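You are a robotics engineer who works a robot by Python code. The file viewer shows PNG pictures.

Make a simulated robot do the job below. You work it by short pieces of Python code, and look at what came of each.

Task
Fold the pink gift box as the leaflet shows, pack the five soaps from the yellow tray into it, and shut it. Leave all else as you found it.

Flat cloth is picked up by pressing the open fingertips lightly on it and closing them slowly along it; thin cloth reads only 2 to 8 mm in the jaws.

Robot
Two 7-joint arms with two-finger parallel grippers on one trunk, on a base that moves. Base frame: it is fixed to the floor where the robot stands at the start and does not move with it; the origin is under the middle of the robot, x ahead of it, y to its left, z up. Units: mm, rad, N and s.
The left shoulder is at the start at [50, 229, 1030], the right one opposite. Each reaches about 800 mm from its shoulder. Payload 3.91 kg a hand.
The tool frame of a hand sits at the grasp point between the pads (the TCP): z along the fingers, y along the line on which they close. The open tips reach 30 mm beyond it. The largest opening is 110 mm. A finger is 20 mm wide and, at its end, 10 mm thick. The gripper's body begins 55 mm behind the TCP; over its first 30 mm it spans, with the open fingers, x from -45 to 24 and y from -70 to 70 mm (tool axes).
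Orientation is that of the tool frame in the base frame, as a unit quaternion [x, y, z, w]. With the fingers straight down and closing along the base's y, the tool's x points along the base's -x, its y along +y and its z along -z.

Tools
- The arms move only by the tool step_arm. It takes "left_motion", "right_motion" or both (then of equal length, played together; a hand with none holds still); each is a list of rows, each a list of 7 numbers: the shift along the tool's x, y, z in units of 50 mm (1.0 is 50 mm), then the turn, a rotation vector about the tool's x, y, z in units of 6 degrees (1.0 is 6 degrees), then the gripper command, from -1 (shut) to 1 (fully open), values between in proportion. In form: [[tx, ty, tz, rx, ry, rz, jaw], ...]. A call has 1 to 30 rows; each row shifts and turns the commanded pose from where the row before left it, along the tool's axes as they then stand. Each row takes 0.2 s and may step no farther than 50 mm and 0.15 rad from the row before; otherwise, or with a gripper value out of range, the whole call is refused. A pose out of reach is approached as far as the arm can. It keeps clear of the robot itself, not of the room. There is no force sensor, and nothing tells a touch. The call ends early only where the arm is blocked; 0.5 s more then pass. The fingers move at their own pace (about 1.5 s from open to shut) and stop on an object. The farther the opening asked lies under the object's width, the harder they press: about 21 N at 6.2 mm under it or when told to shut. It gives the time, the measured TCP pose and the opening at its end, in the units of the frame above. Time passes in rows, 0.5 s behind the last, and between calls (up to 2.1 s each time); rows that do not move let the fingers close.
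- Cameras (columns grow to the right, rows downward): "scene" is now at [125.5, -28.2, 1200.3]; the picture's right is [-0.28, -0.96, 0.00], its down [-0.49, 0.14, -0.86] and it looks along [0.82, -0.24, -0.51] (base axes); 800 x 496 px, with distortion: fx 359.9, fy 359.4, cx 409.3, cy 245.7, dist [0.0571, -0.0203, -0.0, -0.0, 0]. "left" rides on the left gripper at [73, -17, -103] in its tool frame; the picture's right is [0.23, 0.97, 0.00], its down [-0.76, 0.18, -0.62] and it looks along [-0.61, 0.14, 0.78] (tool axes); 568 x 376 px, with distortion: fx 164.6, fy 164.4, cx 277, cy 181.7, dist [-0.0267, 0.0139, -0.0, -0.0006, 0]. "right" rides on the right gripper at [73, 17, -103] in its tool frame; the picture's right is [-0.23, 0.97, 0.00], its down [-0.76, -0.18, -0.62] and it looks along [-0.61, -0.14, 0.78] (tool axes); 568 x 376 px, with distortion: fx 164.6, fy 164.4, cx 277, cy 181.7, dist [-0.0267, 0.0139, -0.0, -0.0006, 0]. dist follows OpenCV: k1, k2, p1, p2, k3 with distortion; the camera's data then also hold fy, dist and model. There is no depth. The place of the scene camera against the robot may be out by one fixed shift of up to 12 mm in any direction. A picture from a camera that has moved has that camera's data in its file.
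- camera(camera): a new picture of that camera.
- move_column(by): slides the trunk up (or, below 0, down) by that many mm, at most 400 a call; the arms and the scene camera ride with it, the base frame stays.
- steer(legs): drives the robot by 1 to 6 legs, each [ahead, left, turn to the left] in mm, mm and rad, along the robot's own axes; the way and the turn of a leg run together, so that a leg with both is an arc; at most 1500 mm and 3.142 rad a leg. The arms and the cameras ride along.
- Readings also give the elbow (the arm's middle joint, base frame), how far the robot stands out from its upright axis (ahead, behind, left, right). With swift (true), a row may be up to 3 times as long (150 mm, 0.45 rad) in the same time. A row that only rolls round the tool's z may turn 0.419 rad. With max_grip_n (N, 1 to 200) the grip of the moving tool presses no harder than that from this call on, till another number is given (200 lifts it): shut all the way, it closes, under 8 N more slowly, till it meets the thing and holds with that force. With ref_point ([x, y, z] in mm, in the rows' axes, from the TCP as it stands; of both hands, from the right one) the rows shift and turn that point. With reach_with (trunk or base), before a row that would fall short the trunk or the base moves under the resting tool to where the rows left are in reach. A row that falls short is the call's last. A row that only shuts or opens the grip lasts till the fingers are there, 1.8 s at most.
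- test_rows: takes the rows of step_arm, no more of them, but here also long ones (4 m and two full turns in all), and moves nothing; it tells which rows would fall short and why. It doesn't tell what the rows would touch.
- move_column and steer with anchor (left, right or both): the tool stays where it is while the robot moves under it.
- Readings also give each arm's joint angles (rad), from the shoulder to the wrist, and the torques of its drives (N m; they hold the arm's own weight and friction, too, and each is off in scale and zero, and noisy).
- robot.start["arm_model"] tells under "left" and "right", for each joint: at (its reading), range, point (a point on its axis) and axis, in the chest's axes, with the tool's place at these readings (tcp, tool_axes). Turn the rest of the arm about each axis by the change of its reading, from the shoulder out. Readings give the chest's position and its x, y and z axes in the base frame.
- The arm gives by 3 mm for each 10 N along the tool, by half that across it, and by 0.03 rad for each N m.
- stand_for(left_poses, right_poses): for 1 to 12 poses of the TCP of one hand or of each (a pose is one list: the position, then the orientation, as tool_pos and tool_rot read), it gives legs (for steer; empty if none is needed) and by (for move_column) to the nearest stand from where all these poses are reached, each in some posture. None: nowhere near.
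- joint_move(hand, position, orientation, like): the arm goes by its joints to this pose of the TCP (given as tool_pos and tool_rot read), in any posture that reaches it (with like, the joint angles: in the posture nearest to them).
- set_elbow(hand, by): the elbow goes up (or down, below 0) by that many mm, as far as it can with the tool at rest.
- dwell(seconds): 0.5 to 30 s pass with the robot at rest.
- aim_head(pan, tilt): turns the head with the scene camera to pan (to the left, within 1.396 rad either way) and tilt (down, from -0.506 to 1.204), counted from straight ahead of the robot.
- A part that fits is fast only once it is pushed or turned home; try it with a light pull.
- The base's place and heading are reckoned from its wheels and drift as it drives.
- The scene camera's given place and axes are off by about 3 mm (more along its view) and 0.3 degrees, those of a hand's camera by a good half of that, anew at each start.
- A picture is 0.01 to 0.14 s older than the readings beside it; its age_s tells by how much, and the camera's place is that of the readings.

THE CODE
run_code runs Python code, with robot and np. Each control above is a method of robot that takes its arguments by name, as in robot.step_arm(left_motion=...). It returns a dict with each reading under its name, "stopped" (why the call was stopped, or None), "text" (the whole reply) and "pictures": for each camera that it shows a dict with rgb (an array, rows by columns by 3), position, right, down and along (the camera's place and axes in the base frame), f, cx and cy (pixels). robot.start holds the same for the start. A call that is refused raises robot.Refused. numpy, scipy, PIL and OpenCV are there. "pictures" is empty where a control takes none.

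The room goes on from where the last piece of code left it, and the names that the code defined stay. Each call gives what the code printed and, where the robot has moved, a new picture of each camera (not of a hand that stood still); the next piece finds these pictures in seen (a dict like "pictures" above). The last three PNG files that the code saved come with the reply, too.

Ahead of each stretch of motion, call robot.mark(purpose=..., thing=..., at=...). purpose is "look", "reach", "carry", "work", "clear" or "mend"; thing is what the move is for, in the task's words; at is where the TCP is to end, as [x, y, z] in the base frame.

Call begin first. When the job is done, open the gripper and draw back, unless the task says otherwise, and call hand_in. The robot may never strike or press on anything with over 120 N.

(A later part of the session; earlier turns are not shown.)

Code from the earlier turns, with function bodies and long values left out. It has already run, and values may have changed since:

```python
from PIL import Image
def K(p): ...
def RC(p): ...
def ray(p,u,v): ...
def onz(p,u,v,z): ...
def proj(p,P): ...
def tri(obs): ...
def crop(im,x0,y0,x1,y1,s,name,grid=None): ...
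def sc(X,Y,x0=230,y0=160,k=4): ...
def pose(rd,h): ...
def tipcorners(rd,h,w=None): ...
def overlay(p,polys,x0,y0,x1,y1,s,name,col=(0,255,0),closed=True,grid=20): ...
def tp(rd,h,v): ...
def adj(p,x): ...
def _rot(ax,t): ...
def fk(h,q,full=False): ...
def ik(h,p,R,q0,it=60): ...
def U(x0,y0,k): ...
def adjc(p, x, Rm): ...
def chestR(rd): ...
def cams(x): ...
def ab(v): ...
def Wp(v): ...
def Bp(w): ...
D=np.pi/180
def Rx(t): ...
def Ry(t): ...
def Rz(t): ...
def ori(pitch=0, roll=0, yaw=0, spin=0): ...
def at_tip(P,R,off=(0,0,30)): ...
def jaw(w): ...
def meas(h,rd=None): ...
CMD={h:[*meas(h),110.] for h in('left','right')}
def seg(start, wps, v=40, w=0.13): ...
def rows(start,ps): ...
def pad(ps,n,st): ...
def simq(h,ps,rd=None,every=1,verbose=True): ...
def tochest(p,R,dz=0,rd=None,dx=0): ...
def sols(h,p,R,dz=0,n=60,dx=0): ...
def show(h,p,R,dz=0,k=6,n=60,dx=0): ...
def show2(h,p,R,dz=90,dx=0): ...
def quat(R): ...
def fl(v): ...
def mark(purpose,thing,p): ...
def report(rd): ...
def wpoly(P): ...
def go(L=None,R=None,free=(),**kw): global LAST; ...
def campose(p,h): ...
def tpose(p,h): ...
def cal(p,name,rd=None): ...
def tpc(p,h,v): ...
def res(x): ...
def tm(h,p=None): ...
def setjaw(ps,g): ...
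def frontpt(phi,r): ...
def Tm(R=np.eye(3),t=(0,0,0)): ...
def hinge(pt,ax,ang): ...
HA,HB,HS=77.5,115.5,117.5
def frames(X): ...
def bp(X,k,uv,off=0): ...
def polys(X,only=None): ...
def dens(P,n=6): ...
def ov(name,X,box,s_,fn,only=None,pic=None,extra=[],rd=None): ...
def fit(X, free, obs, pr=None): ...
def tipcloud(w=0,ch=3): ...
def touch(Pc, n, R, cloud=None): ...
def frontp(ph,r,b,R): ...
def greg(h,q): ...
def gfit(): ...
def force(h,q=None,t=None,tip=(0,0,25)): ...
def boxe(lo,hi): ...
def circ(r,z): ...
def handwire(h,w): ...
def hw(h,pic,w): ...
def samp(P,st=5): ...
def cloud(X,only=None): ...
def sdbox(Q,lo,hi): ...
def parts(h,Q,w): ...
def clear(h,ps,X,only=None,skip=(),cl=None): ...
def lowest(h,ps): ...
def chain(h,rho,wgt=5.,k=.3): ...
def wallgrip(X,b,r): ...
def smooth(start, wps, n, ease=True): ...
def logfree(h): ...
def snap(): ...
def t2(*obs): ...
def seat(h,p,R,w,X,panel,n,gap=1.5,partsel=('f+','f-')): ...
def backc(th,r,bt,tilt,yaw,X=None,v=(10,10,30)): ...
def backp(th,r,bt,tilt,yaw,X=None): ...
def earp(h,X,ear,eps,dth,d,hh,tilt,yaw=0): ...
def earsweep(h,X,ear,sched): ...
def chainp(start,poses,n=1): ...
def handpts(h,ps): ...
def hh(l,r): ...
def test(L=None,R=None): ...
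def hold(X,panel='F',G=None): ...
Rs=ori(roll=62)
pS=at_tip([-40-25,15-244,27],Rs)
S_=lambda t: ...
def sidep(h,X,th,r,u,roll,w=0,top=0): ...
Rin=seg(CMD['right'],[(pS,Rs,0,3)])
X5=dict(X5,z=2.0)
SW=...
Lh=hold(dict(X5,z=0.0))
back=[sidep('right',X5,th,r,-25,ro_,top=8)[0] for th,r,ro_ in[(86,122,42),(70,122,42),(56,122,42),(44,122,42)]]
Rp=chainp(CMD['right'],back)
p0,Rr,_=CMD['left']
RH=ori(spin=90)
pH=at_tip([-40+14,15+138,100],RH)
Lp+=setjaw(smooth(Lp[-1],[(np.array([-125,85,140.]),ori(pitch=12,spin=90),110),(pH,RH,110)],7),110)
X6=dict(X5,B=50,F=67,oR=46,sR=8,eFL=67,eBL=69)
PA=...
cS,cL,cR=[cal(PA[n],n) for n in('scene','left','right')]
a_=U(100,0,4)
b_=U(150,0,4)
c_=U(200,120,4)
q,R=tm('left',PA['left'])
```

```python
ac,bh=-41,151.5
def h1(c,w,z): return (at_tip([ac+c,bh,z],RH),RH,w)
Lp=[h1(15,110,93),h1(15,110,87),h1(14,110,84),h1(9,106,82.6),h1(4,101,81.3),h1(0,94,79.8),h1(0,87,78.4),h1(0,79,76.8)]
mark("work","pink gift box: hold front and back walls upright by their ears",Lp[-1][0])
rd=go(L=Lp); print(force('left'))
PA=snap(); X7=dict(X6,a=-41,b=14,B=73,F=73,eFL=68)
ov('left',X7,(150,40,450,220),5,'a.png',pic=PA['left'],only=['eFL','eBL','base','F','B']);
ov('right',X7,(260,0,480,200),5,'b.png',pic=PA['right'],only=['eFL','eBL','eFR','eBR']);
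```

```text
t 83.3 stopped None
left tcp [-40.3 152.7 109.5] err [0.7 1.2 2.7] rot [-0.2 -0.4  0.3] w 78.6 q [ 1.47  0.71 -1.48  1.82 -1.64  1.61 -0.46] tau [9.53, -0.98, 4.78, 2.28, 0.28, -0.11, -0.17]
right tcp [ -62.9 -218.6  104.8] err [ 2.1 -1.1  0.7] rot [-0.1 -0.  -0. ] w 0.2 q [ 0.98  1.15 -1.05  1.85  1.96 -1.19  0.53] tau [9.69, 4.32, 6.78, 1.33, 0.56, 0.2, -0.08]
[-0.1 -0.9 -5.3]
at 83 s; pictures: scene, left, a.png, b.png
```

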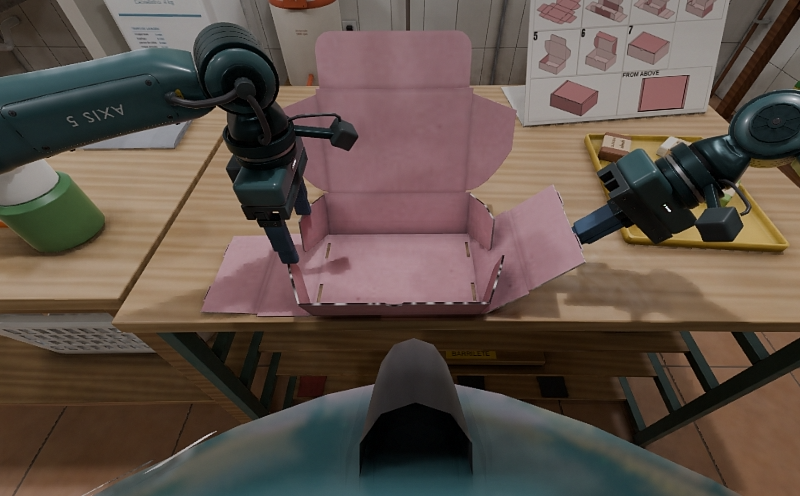

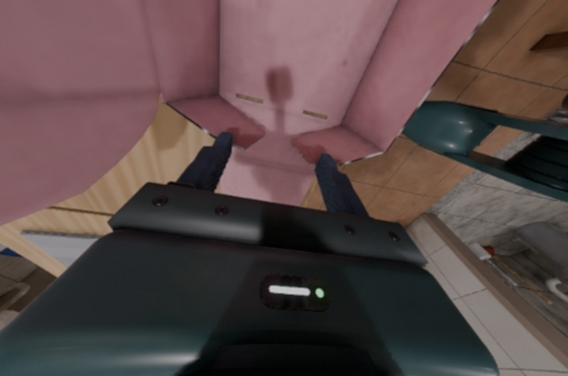

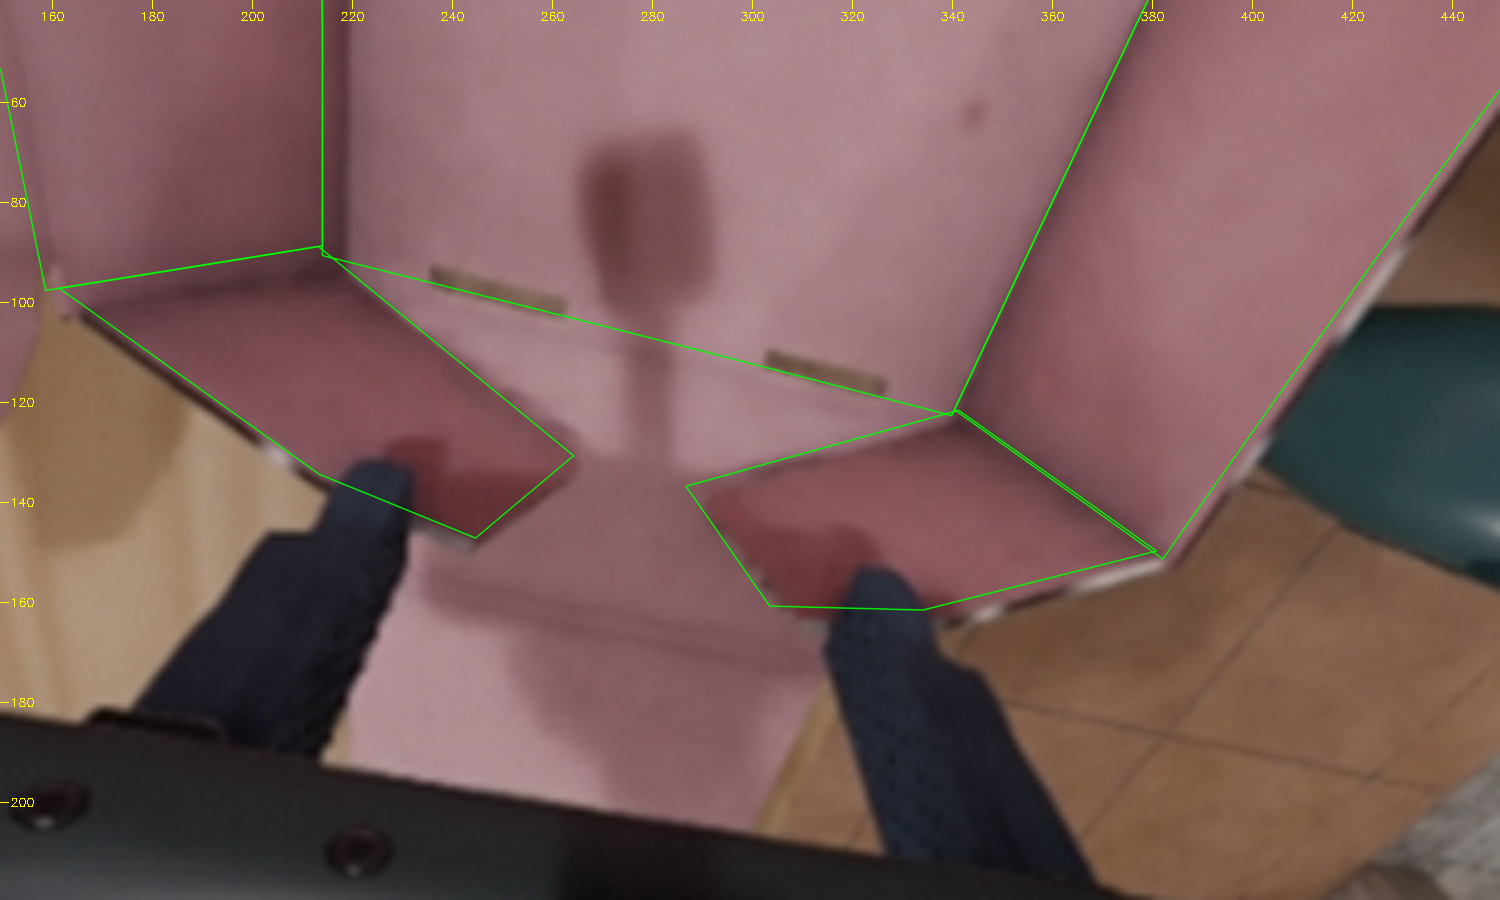

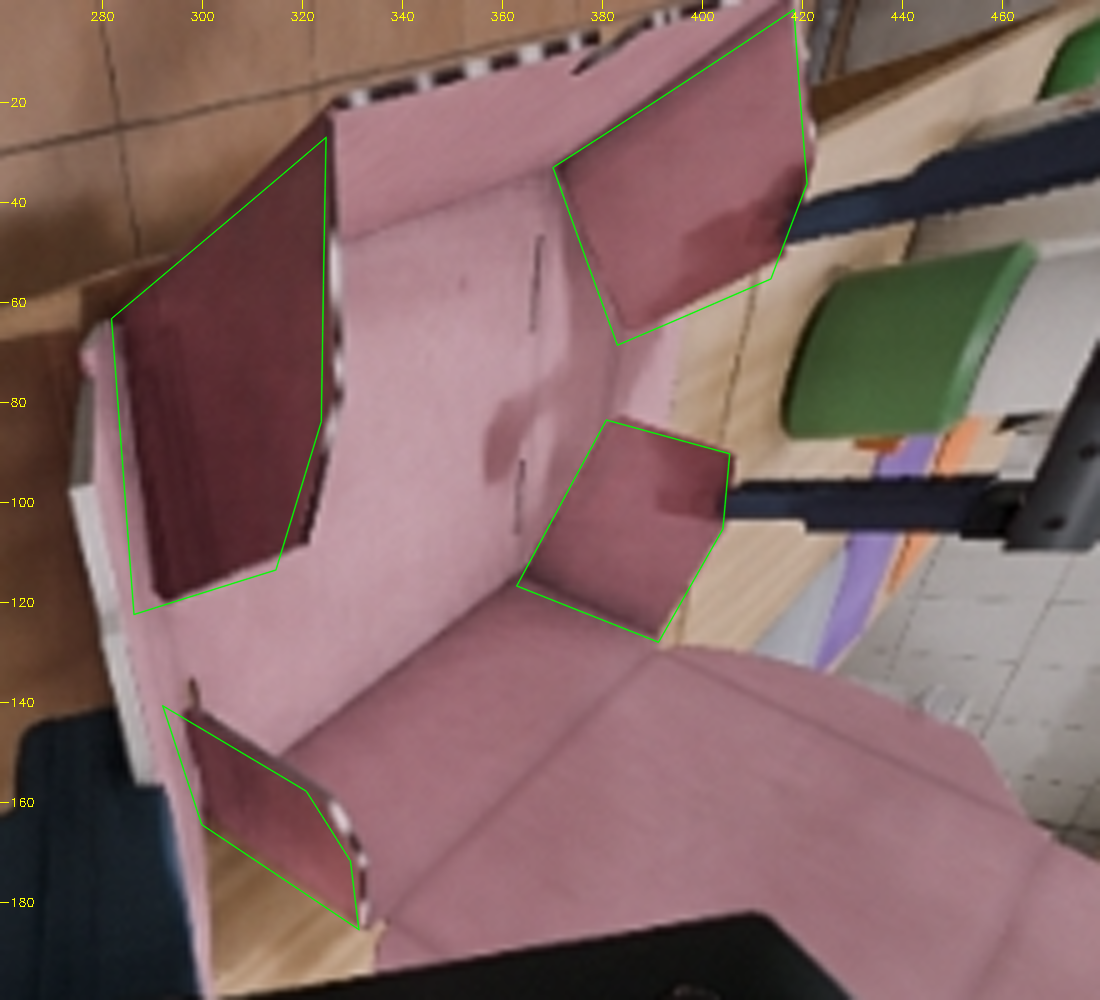

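```python
X7=dict(X7,b=15,z=2)
Lp=[h1(-1,72,75.8),h1(-1,65,74.2),h1(-1,58,72.4),h1(-1,51,70.4),h1(-1,44,68),h1(-.5,37,65.4),h1(0,31,62.8),h1(0,31,60),h1(0,31,57.5),h1(0,31,57.5)]
Rp=[tuple(CMD['right'])]*2+[sidep('right',dict(X7,a=-43),th,r,u,ro_,top=5)[0] for th,r,u,ro_ in[(49,124,-22,41),(54,126,-19,40),(60,128,-16,39),(66,130,-13,38),(72,132,-10,37),(77,134,-7,36),(81,135,-4,35),(84,136,-2,34)]]
mark("work","pink gift box: hold front and back walls upright by their ears",Lp[-1][0])
rd=go(L=Lp,R=Rp); print(force('left'),force('right'))
PA=snap(); X7=dict(X7,B=90,F=90,oR=84,sR=5,eFR=85,eBR=85)
ov('left',X7,(130,0,450,220),4,'a.png',pic=PA['left'],only=['eFL','eBL','base','F','B']);
ov('right',X7,(160,0,480,220),4,'b.png',pic=PA['right'],only=['eFL','eBL','eFR','eBR','oR','iR','F']);
ov('scene',X7,(200,120,600,340),4,'c.png',pic=PA['scene']);
```

```text
t 85.7 stopped None
left tcp [-41.8 152.2  93.8] err [-0.8  0.7  6.3] rot [ 0.1 -0.3 -0. ] w 28.9 q [ 1.44  0.71 -1.49  1.82 -1.67  1.59 -0.47] tau [6.36, -1.79, 1.92, 2.48, 0.34, -1.01, -0.17]
right tcp [ -46.  -137.5  161.9] err [-1.   1.  -0.4] rot [ 0.1 -0.2 -0. ] w 0.2 q [ 1.22  0.89 -1.09  1.87  1.78 -1.35  0.92] tau [11.5, 1.45, 6.75, 1.28, 0.35, 0.51, -0.02]
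[  1.6  -4.6 -16. ] [0.3 1.2 0.6]
at 86 s; pictures: scene, right, left, a.png, b.png, c.png
```

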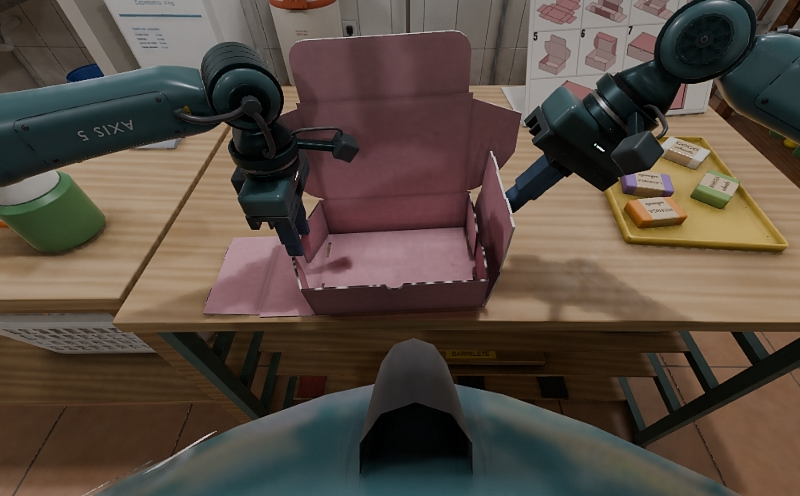

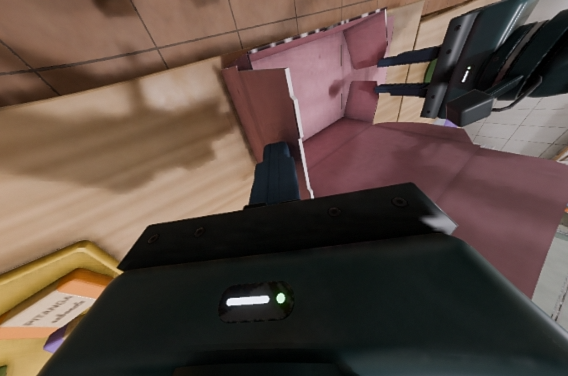

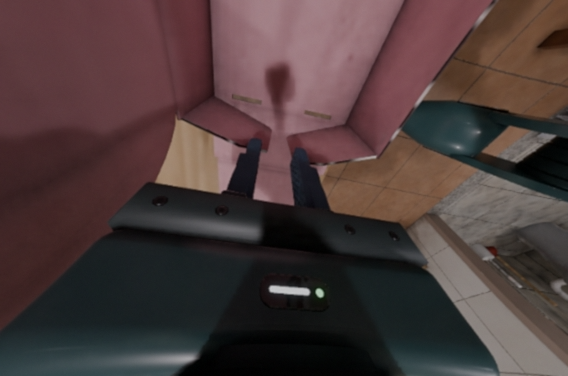

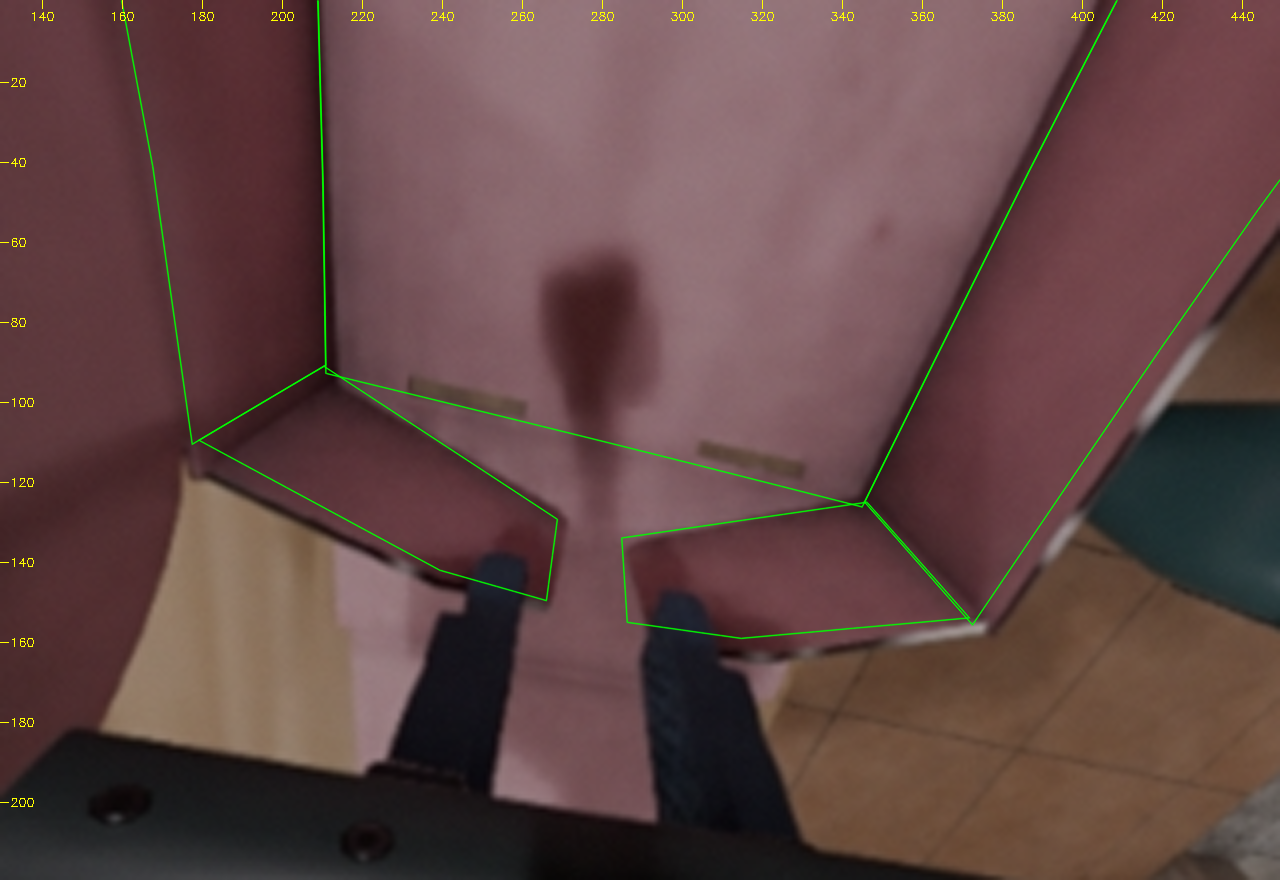

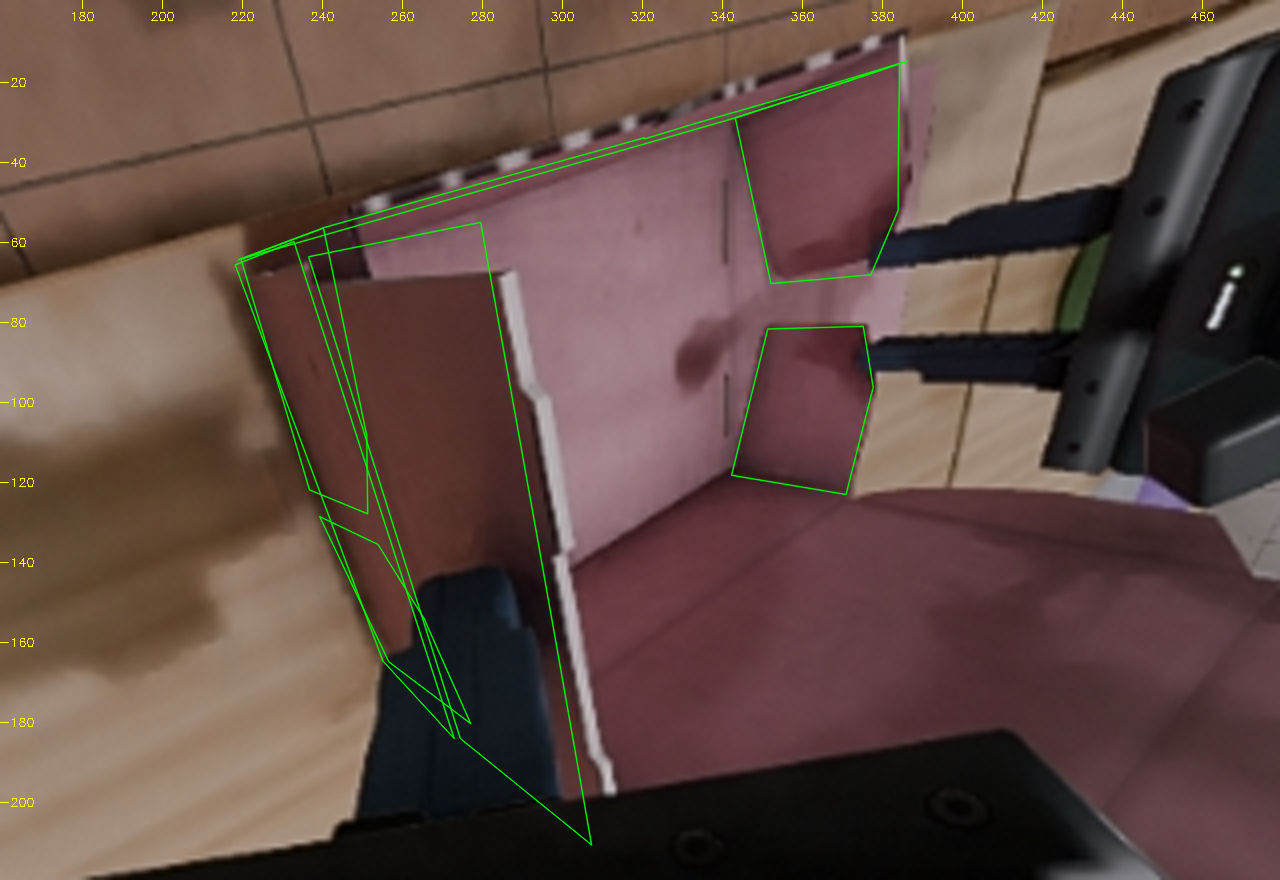

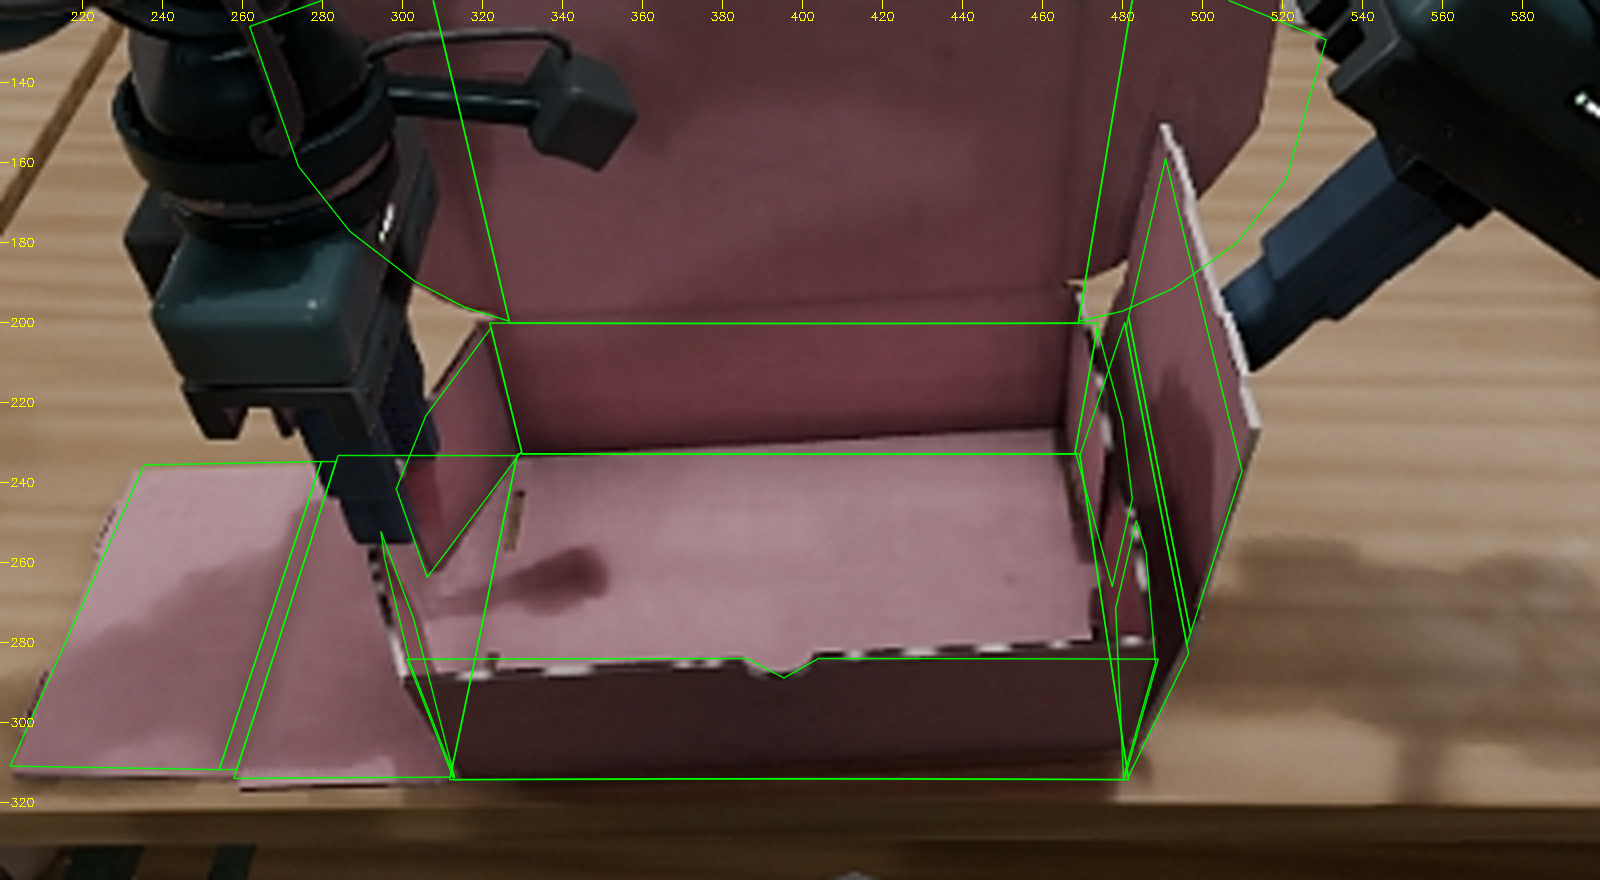

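```python
cS,cL,cR=[cal(PA[n],n) for n in('scene','left','right')]
a_=U(130,0,4); b_=U(160,0,4); c_=U(200,120,4)
obs=[(cS,'base',(56,112),c_(518,491)),(cS,'base',(25,112),c_(509,550)),(cS,'F',(-149.6,116),c_(402,680)),(cS,'F',(-149.6,-116),c_(1158,640)),(cS,'lid',(150,-108),c_(1068,285)),(cS,'iR',(71,-269),c_(1165,125)),(cS,'iR',(-71,-269),c_(1255,429)),(cS,'base',(-51.5,-55.4),None),
 (cL,'base',(56,112),a_(409,383)),(cL,'base',(25,112),a_(526,409)),(cL,'base',(-25,112),a_(699,447)),(cL,'base',(-56,112),a_(803,471)),(cL,'base',(-51.5,55.4),a_(882,229)),(cL,'F',(-149.6,116),a_(990,632)),(cL,'B',(150,115.5),a_(190,476)),
 (cR,'iR',(-71,-269),b_(508,272)),(cR,'F',(-149.6,-116),b_(353,207)),(cR,'F',(-149.6,116),b_(904,33)),(cR,'base',(-51.5,55.4),b_(639,222)),(cR,'base',(-56,112),b_(726,178)),(cR,'base',(56,112),b_(726,437)),(cR,'oR',(-76.5,-191.5),b_(258,272)),(cS,'base',(-2.6,-82.9),c_(1011,579))]
Y=fit(X7,['a','b','z','yaw','roll','pitch','F','B','oR','sR'],[o for o in obs if o[3]])
ov('right',Y,(160,0,480,220),4,'b.png',pic=PA['right'],only=['eFL','eBL','eFR','eBR','oR','iR','F']);
crop(PA['scene'],440,140,540,330,7,'c.png',10)
```

```text
{'a': np.float64(-38.8), 'b': np.float64(15.9), 'z': np.float64(7.3), 'yaw': np.float64(1.4), 'roll': np.float64(-3.1), 'pitch': np.float64(0.1), 'F': np.float64(84.9), 'B': np.float64(88.2), 'oR': np.float64(70.8), 'sR': np.float64(22.9)} res [-0.1  0.7 -0.3  0.6 -1.9 -0.2 -0.9  0.1 -1.7  0.9  0.2  0.4  0.2  0.9  0.3 -1.  -0.3 -1.1  0.5 -0.7  0.3 -0.7  1.2 -1.2  0.2  1.7 -0.1 -0.1 -0.4 -1.4  0.1
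  0.6  1.9 -0.2  0.1  1.6 -0.5  1.2  0.  -0.3  1.3  2.7 -0.3  0.7]
at 86 s; pictures: b.png, c.png
```

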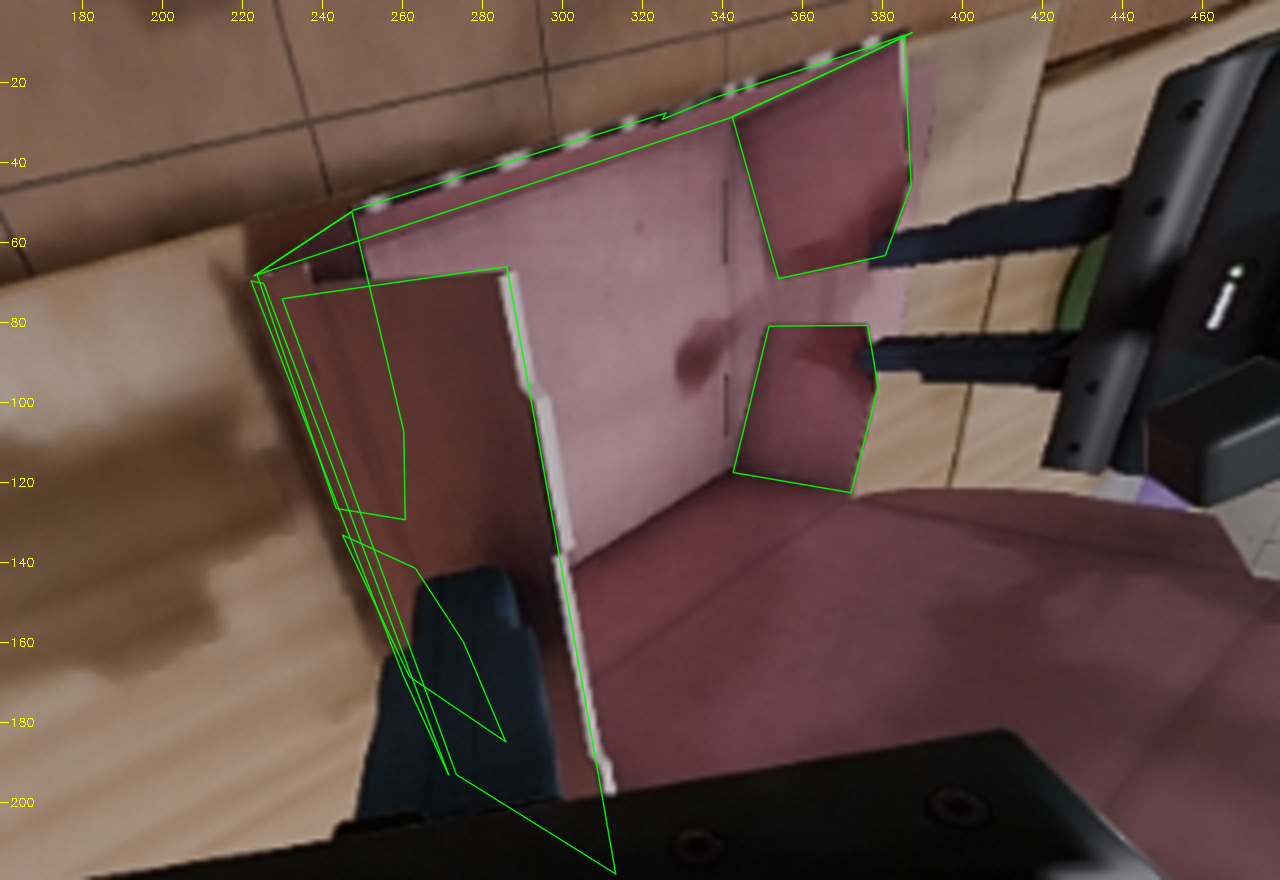

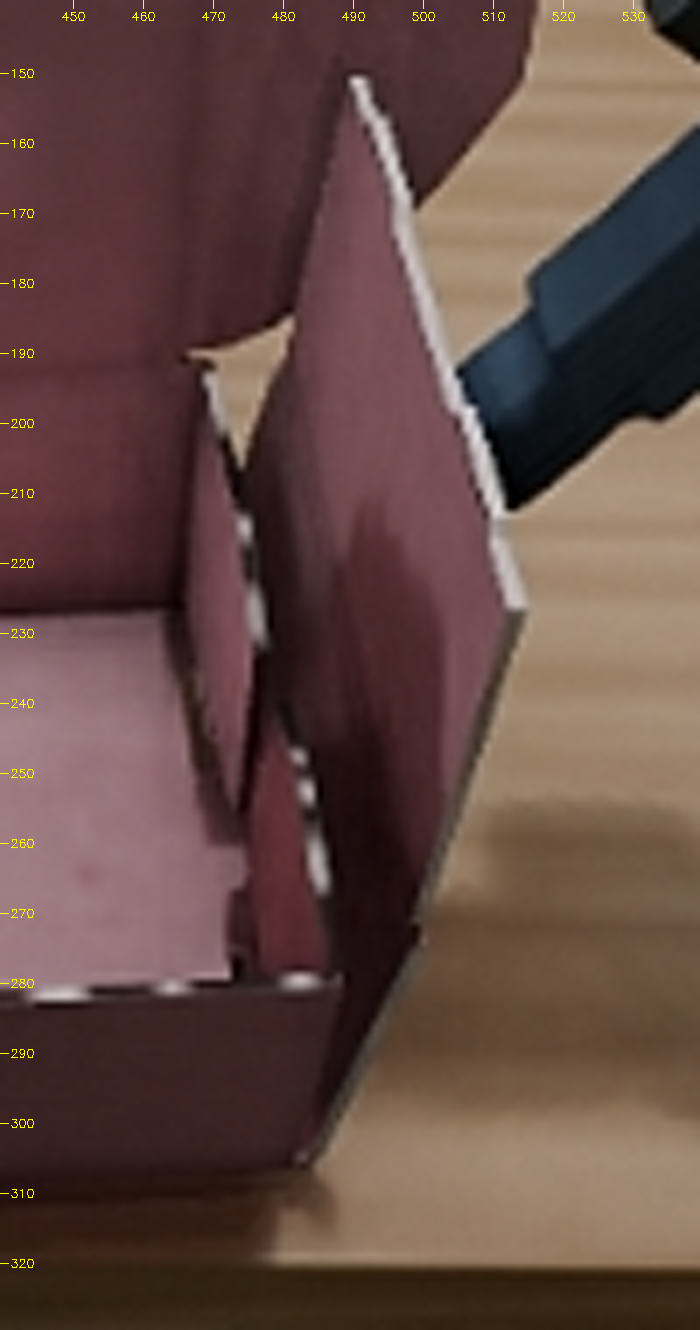

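```python
def rollpose(X,ro_,sg):
    # box tipped about the crease opposite to side sg
    return dict(X,roll=sg*ro_,z=2+117.5*np.sin(ro_*D))
def overp(h,X,outer,phi,rho,roll,w,u=0,gap=1.6):
    sg=1 if h=='left' else -1; n_='L' if sg>0 else 'R'
    Xe=dict(X,**{'o'+n_:outer,'s'+n_:phi/2,'i'+n_:phi/2}); T=frames(Xe)['i'+n_]; R=ori(roll=-sg*roll,yaw=X['yaw'])
    fin='f+' if sg<0 else 'f-'; off=(0,-sg*(w/2+3),30)
    p=at_tip((T@[u,sg*(197.5+rho),-8,1])[:3],R,off)
    return (seat(h,p,R,w,Xe,'i'+n_,T[:3,2],gap=gap,partsel=(fin,)),R,w),Xe
X8=dict(X7,a=-39.5,b=15.5,yaw=1.3,F=86,B=88,eFR=90,eBR=90)
OV=[overp('right',rollpose(X8,r_,-1),o_,ph,rho,ro_,w) for r_,o_,ph,rho,ro_,w in[(3,88,10,54,31,0),(3.5,92,18,54,27,7),(3.5,94,30,54,22,15),(3,94,43,53,17,24),(2.5,93,56,52,12,33),(1.5,92,68,51,8,42),(.5,91,80,50,4,50),(0,90,92,48,0,57)]]
ql=(tm('left')[0],RH,30)
for p,Xe in OV: print(p[0].round(),p[2],[t for t in clear('right',p,Xe) if (t[1],t[2])!=('f+','iR')][:2],hh(ql,p))
Rp=seg(CMD['right'],[(*p,2 if 1<=i<=4 else 1) for i,(p,_) in enumerate(OV)])
if test(R=Rp):
    mark("work","pink gift box: right inner wall",Rp[-1][0])
    rd=go(R=Rp); print(force('left'),force('right'))
    PA=snap()
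    ov('right',OV[-1][1],(120,0,480,240),4,'b.png',pic=PA['right'],only=['oR','iR','F','base']);
    ov('scene',OV[-1][1],(260,150,560,340),5,'c.png',pic=PA['scene'],only=['oR','iR','F','base','B']);
```

```text
[ -37. -113.  172.] 0 [(7.5, 'f-', 'iR'), (42.1, 'body', 'fR')] 147
[-37. -95. 171.] 7 [(10.8, 'f-', 'iR'), (39.5, 'body', 'fR')] 124
[-37. -81. 165.] 15 [(13.6, 'f-', 'iR'), (35.1, 'f-', 'sR')] 102
[-37. -75. 154.] 24 [(13.9, 'f-', 'iR'), (25.9, 'f-', 'sR')] 87
[-38. -73. 144.] 33 [(13.3, 'f-', 'iR'), (17.9, 'f-', 'sR')] 77
[-37. -74. 132.] 42 [(10.9, 'f-', 'iR'), (11.9, 'f-', 'sR')] 75
[-37. -77. 120.] 50 [(6.9, 'f-', 'iR'), (6.9, 'f-', 'sR')] 76
[-37. -81. 110.] 57 [(8.7, 'f-', 'oR'), (8.7, 'f-', 'sR')] 73
12 every row is in reach
t 88.6 stopped None
left tcp [-41.8 151.8  93.4] err [-0.8  0.3  5.9] rot [-0.1 -0.3 -0.1] w 28.7 q [ 1.44  0.71 -1.49  1.82 -1.68  1.58 -0.47] tau [6.26, -1.29, 2.29, 2.35, 0.06, -0.9, -0.15]
right tcp [-38.9 -81.4 111. ] err [-1.5 -0.3  0.8] rot [-0.  -0.  -0.1] w 57.0 q [ 1.42  0.47 -1.42  1.71  1.45 -1.67  1.21] tau [13.55, 0.46, 5.96, 0.43, 0.0, -0.31, -0.13]
[  2.4  -3.7 -15.6] [-0.3 -1.2 -0.1]
at 89 s; pictures: scene, right, b.png, c.png
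```

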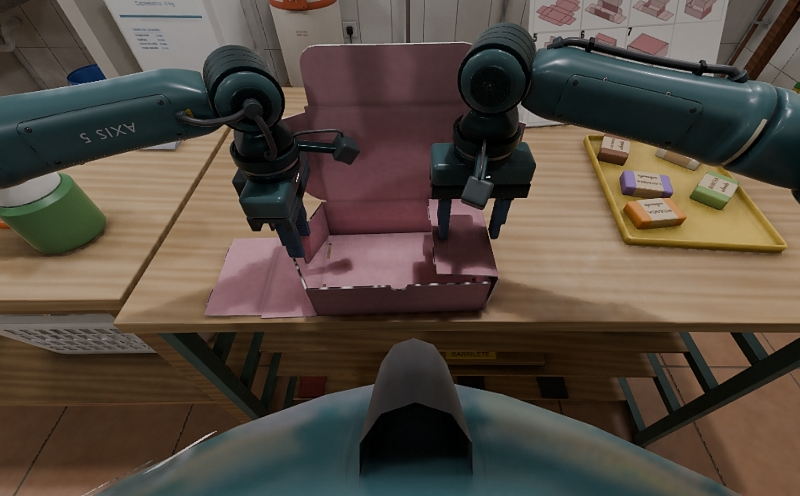

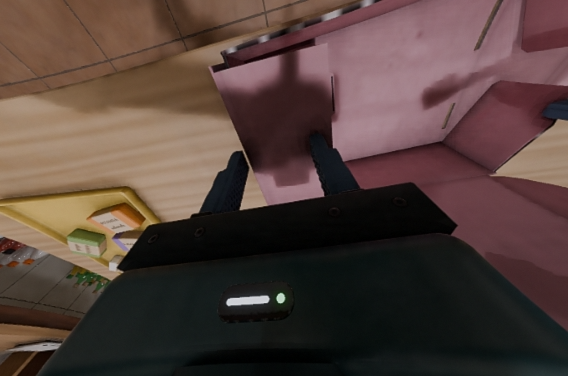

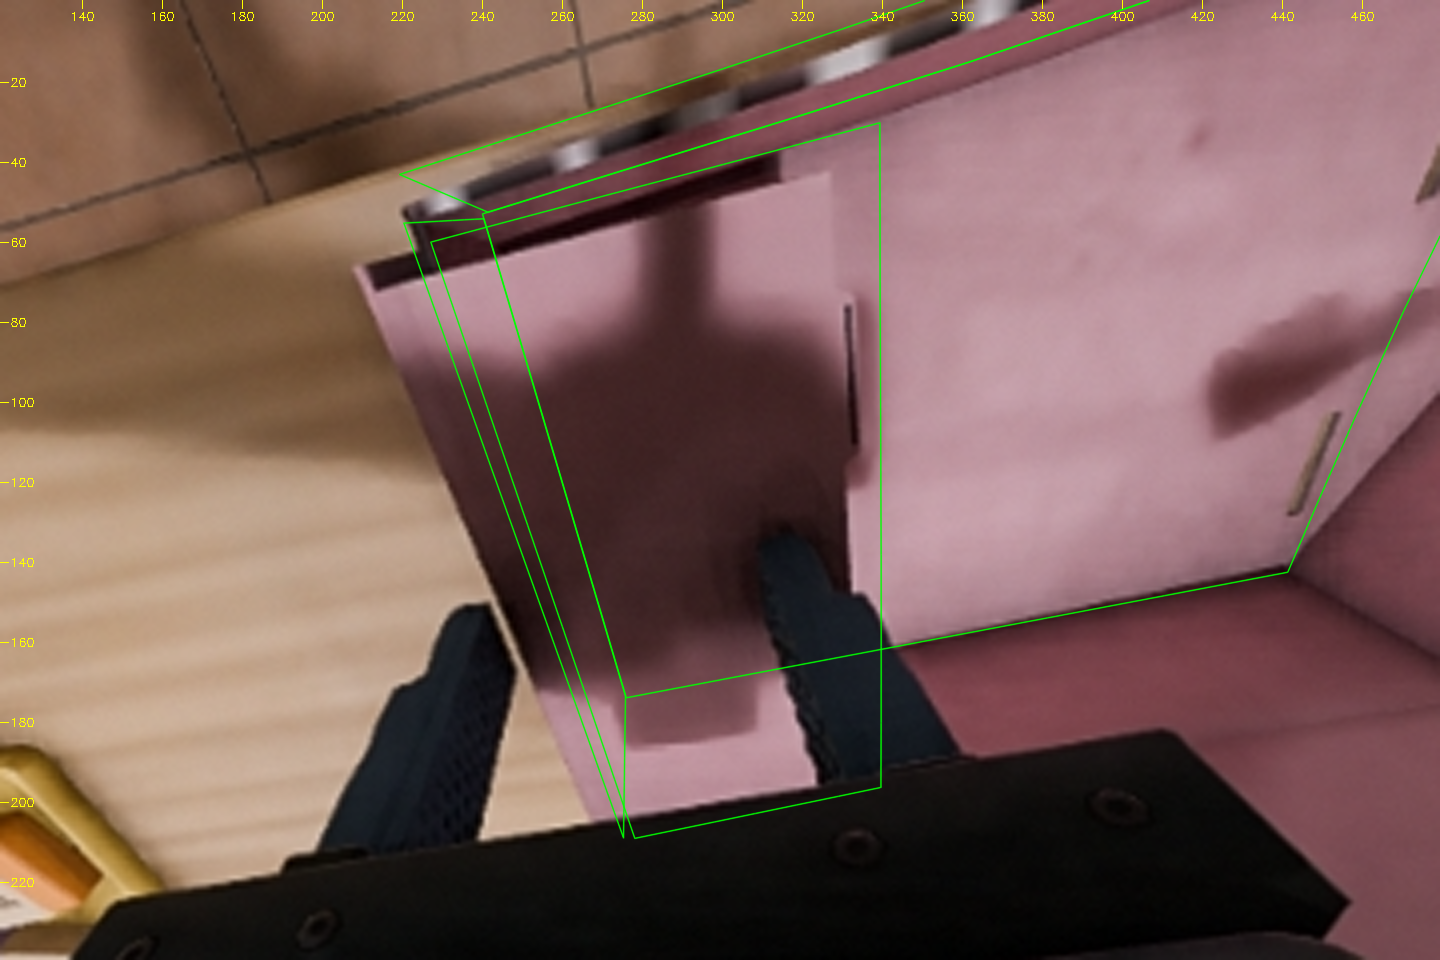

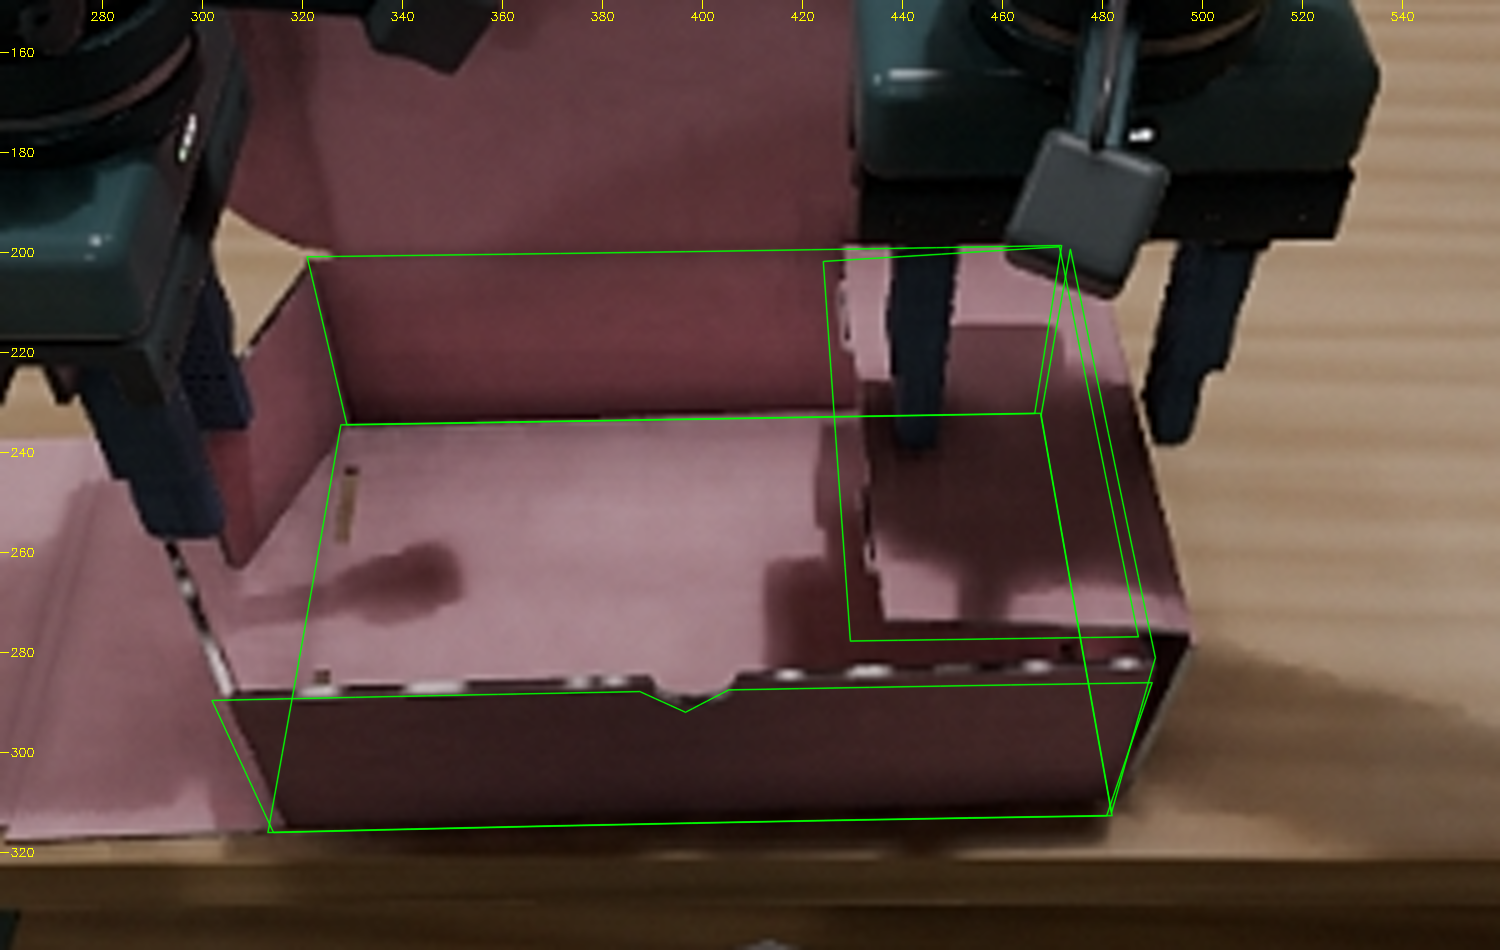

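```python
cS,cL,cR=[cal(PA[n],n) for n in('scene','left','right')]
b_=U(120,0,4); c_=U(260,150,5)
obs=[(cS,'base',(56,112),c_(351,466)),(cS,'base',(25,112),c_(342,543)),(cS,'F',(-149.6,116),c_(227,693)),(cS,'F',(-149.6,-116),c_(1157,660)),(cS,'iR',(-71,-269),c_(885,620)),(cS,'oR',(-76.5,-191.5),c_(1188,640)),
 (cR,'iR',(-71,-269),b_(830,172)),(cR,'F',(-149.6,-116),b_(408,208)),(cR,'base',(-51.5,55.4),b_(1199,138)),(cR,'base',(25,112),b_(1333,412)),(cR,'base',(56,112),b_(1294,514)),(cR,'base',(-25,112),b_(1425,202)),(cR,'oR',(-76.5,-191.5),b_(360,266))]
Y=fit(dict(OV[-1][1],oR=85,sR=50),['a','b','z','yaw','roll','F','oR','sR','iR'],obs)
print(bp(Y,'oR',(0,-191.5)),bp(Y,'oR',(0,-117.5)),bp(Y,'iR',(0,-269)),t2((cS,*c_(1188,640)),(cR,*b_(360,266))),t2((cS,*c_(885,620)),(cR,*b_(830,172))),t2((cS,*c_(1157,660)),(cR,*b_(408,208))))
crop(PA['right'],195,35,345,135,9,'b.png',10)
```

```text
{'a': np.float64(-37.2), 'b': np.float64(15.1), 'z': np.float64(2.6), 'yaw': np.float64(2.1), 'roll': np.float64(-0.5), 'F': np.float64(86.5), 'oR': np.float64(83.6), 'sR': np.float64(54.9), 'iR': np.float64(40.3)} res [-0.5  1.1 -0.9  0.3 -2.   0.7 -0.7  0.5  0.1 -0.1  0.4  0.  -0.6 -1.9 -1.2  1.  -0.2  1.5  0.   1.3 -0.2  0.7  0.2 -0.2  0.5  0.7]
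[ -32.502 -109.942   77.319] [ -32.786 -102.359    3.709] [-35.34  -33.97   82.142] (array([-109.4, -112.4,   78. ]), [array([ 0.2, -0. ]), array([ 0.4, -0.1])]) (array([-105.4,  -36.3,   81. ]), [array([-0.2, -0.1]), array([-0.5, -0.1])]) (array([-114.9, -102.9,   76.9]), [array([-0.8,  0.1]), array([-1.4,  0.3])])
at 89 s; pictures: b.png
```

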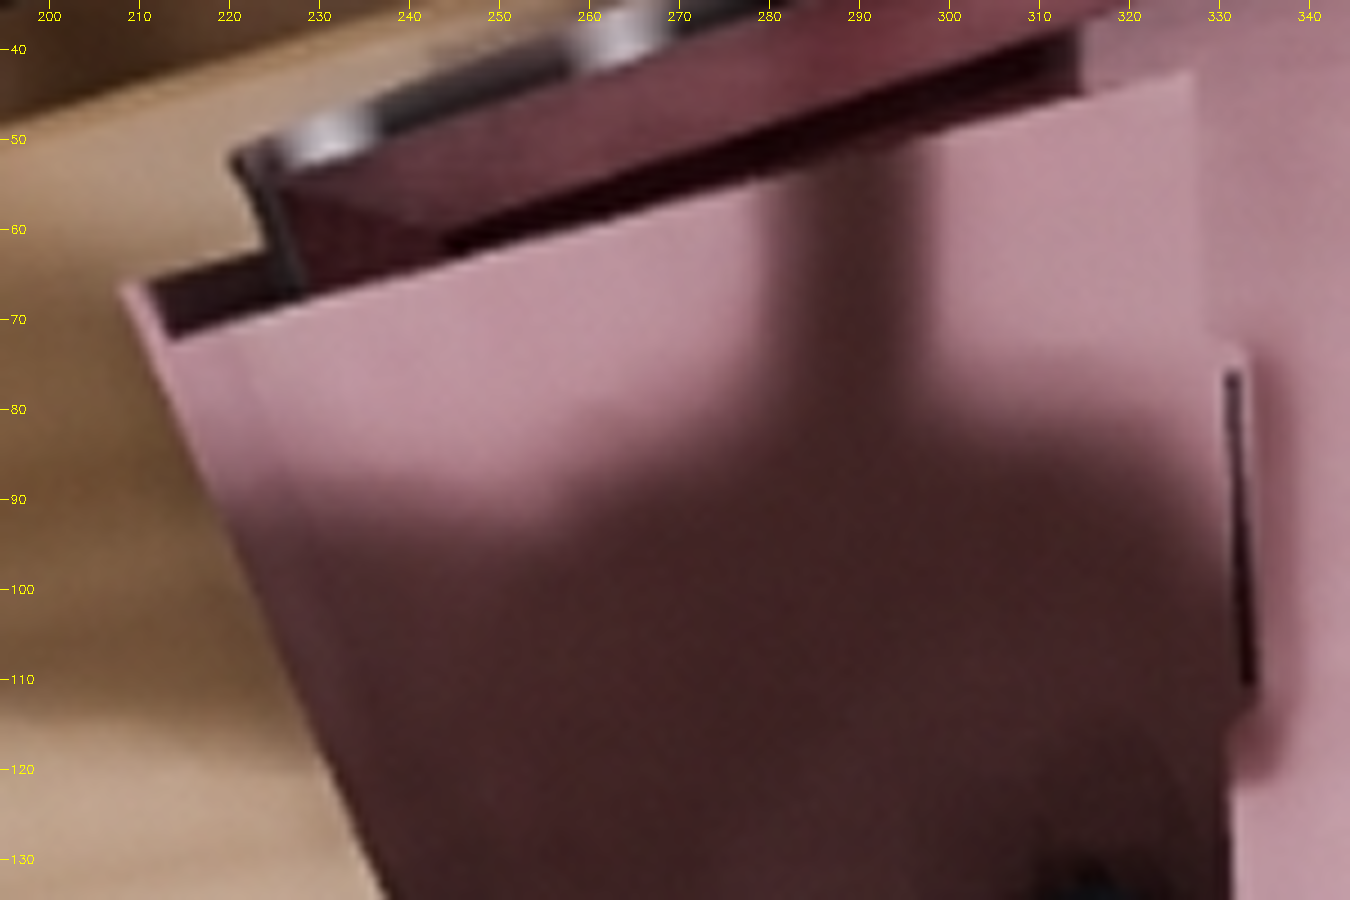

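```python
P3=snap()
Image.fromarray(P3['scene']['rgb']).resize((1600,992),Image.BICUBIC).save('a.png')
Image.fromarray(P3['left']['rgb']).resize((1136,752),Image.BICUBIC).save('b.png')
Image.fromarray(P3['right']['rgb']).resize((1136,752),Image.BICUBIC).save('c.png')
```

```text
at 89 s; pictures: a.png, b.png, c.png
```

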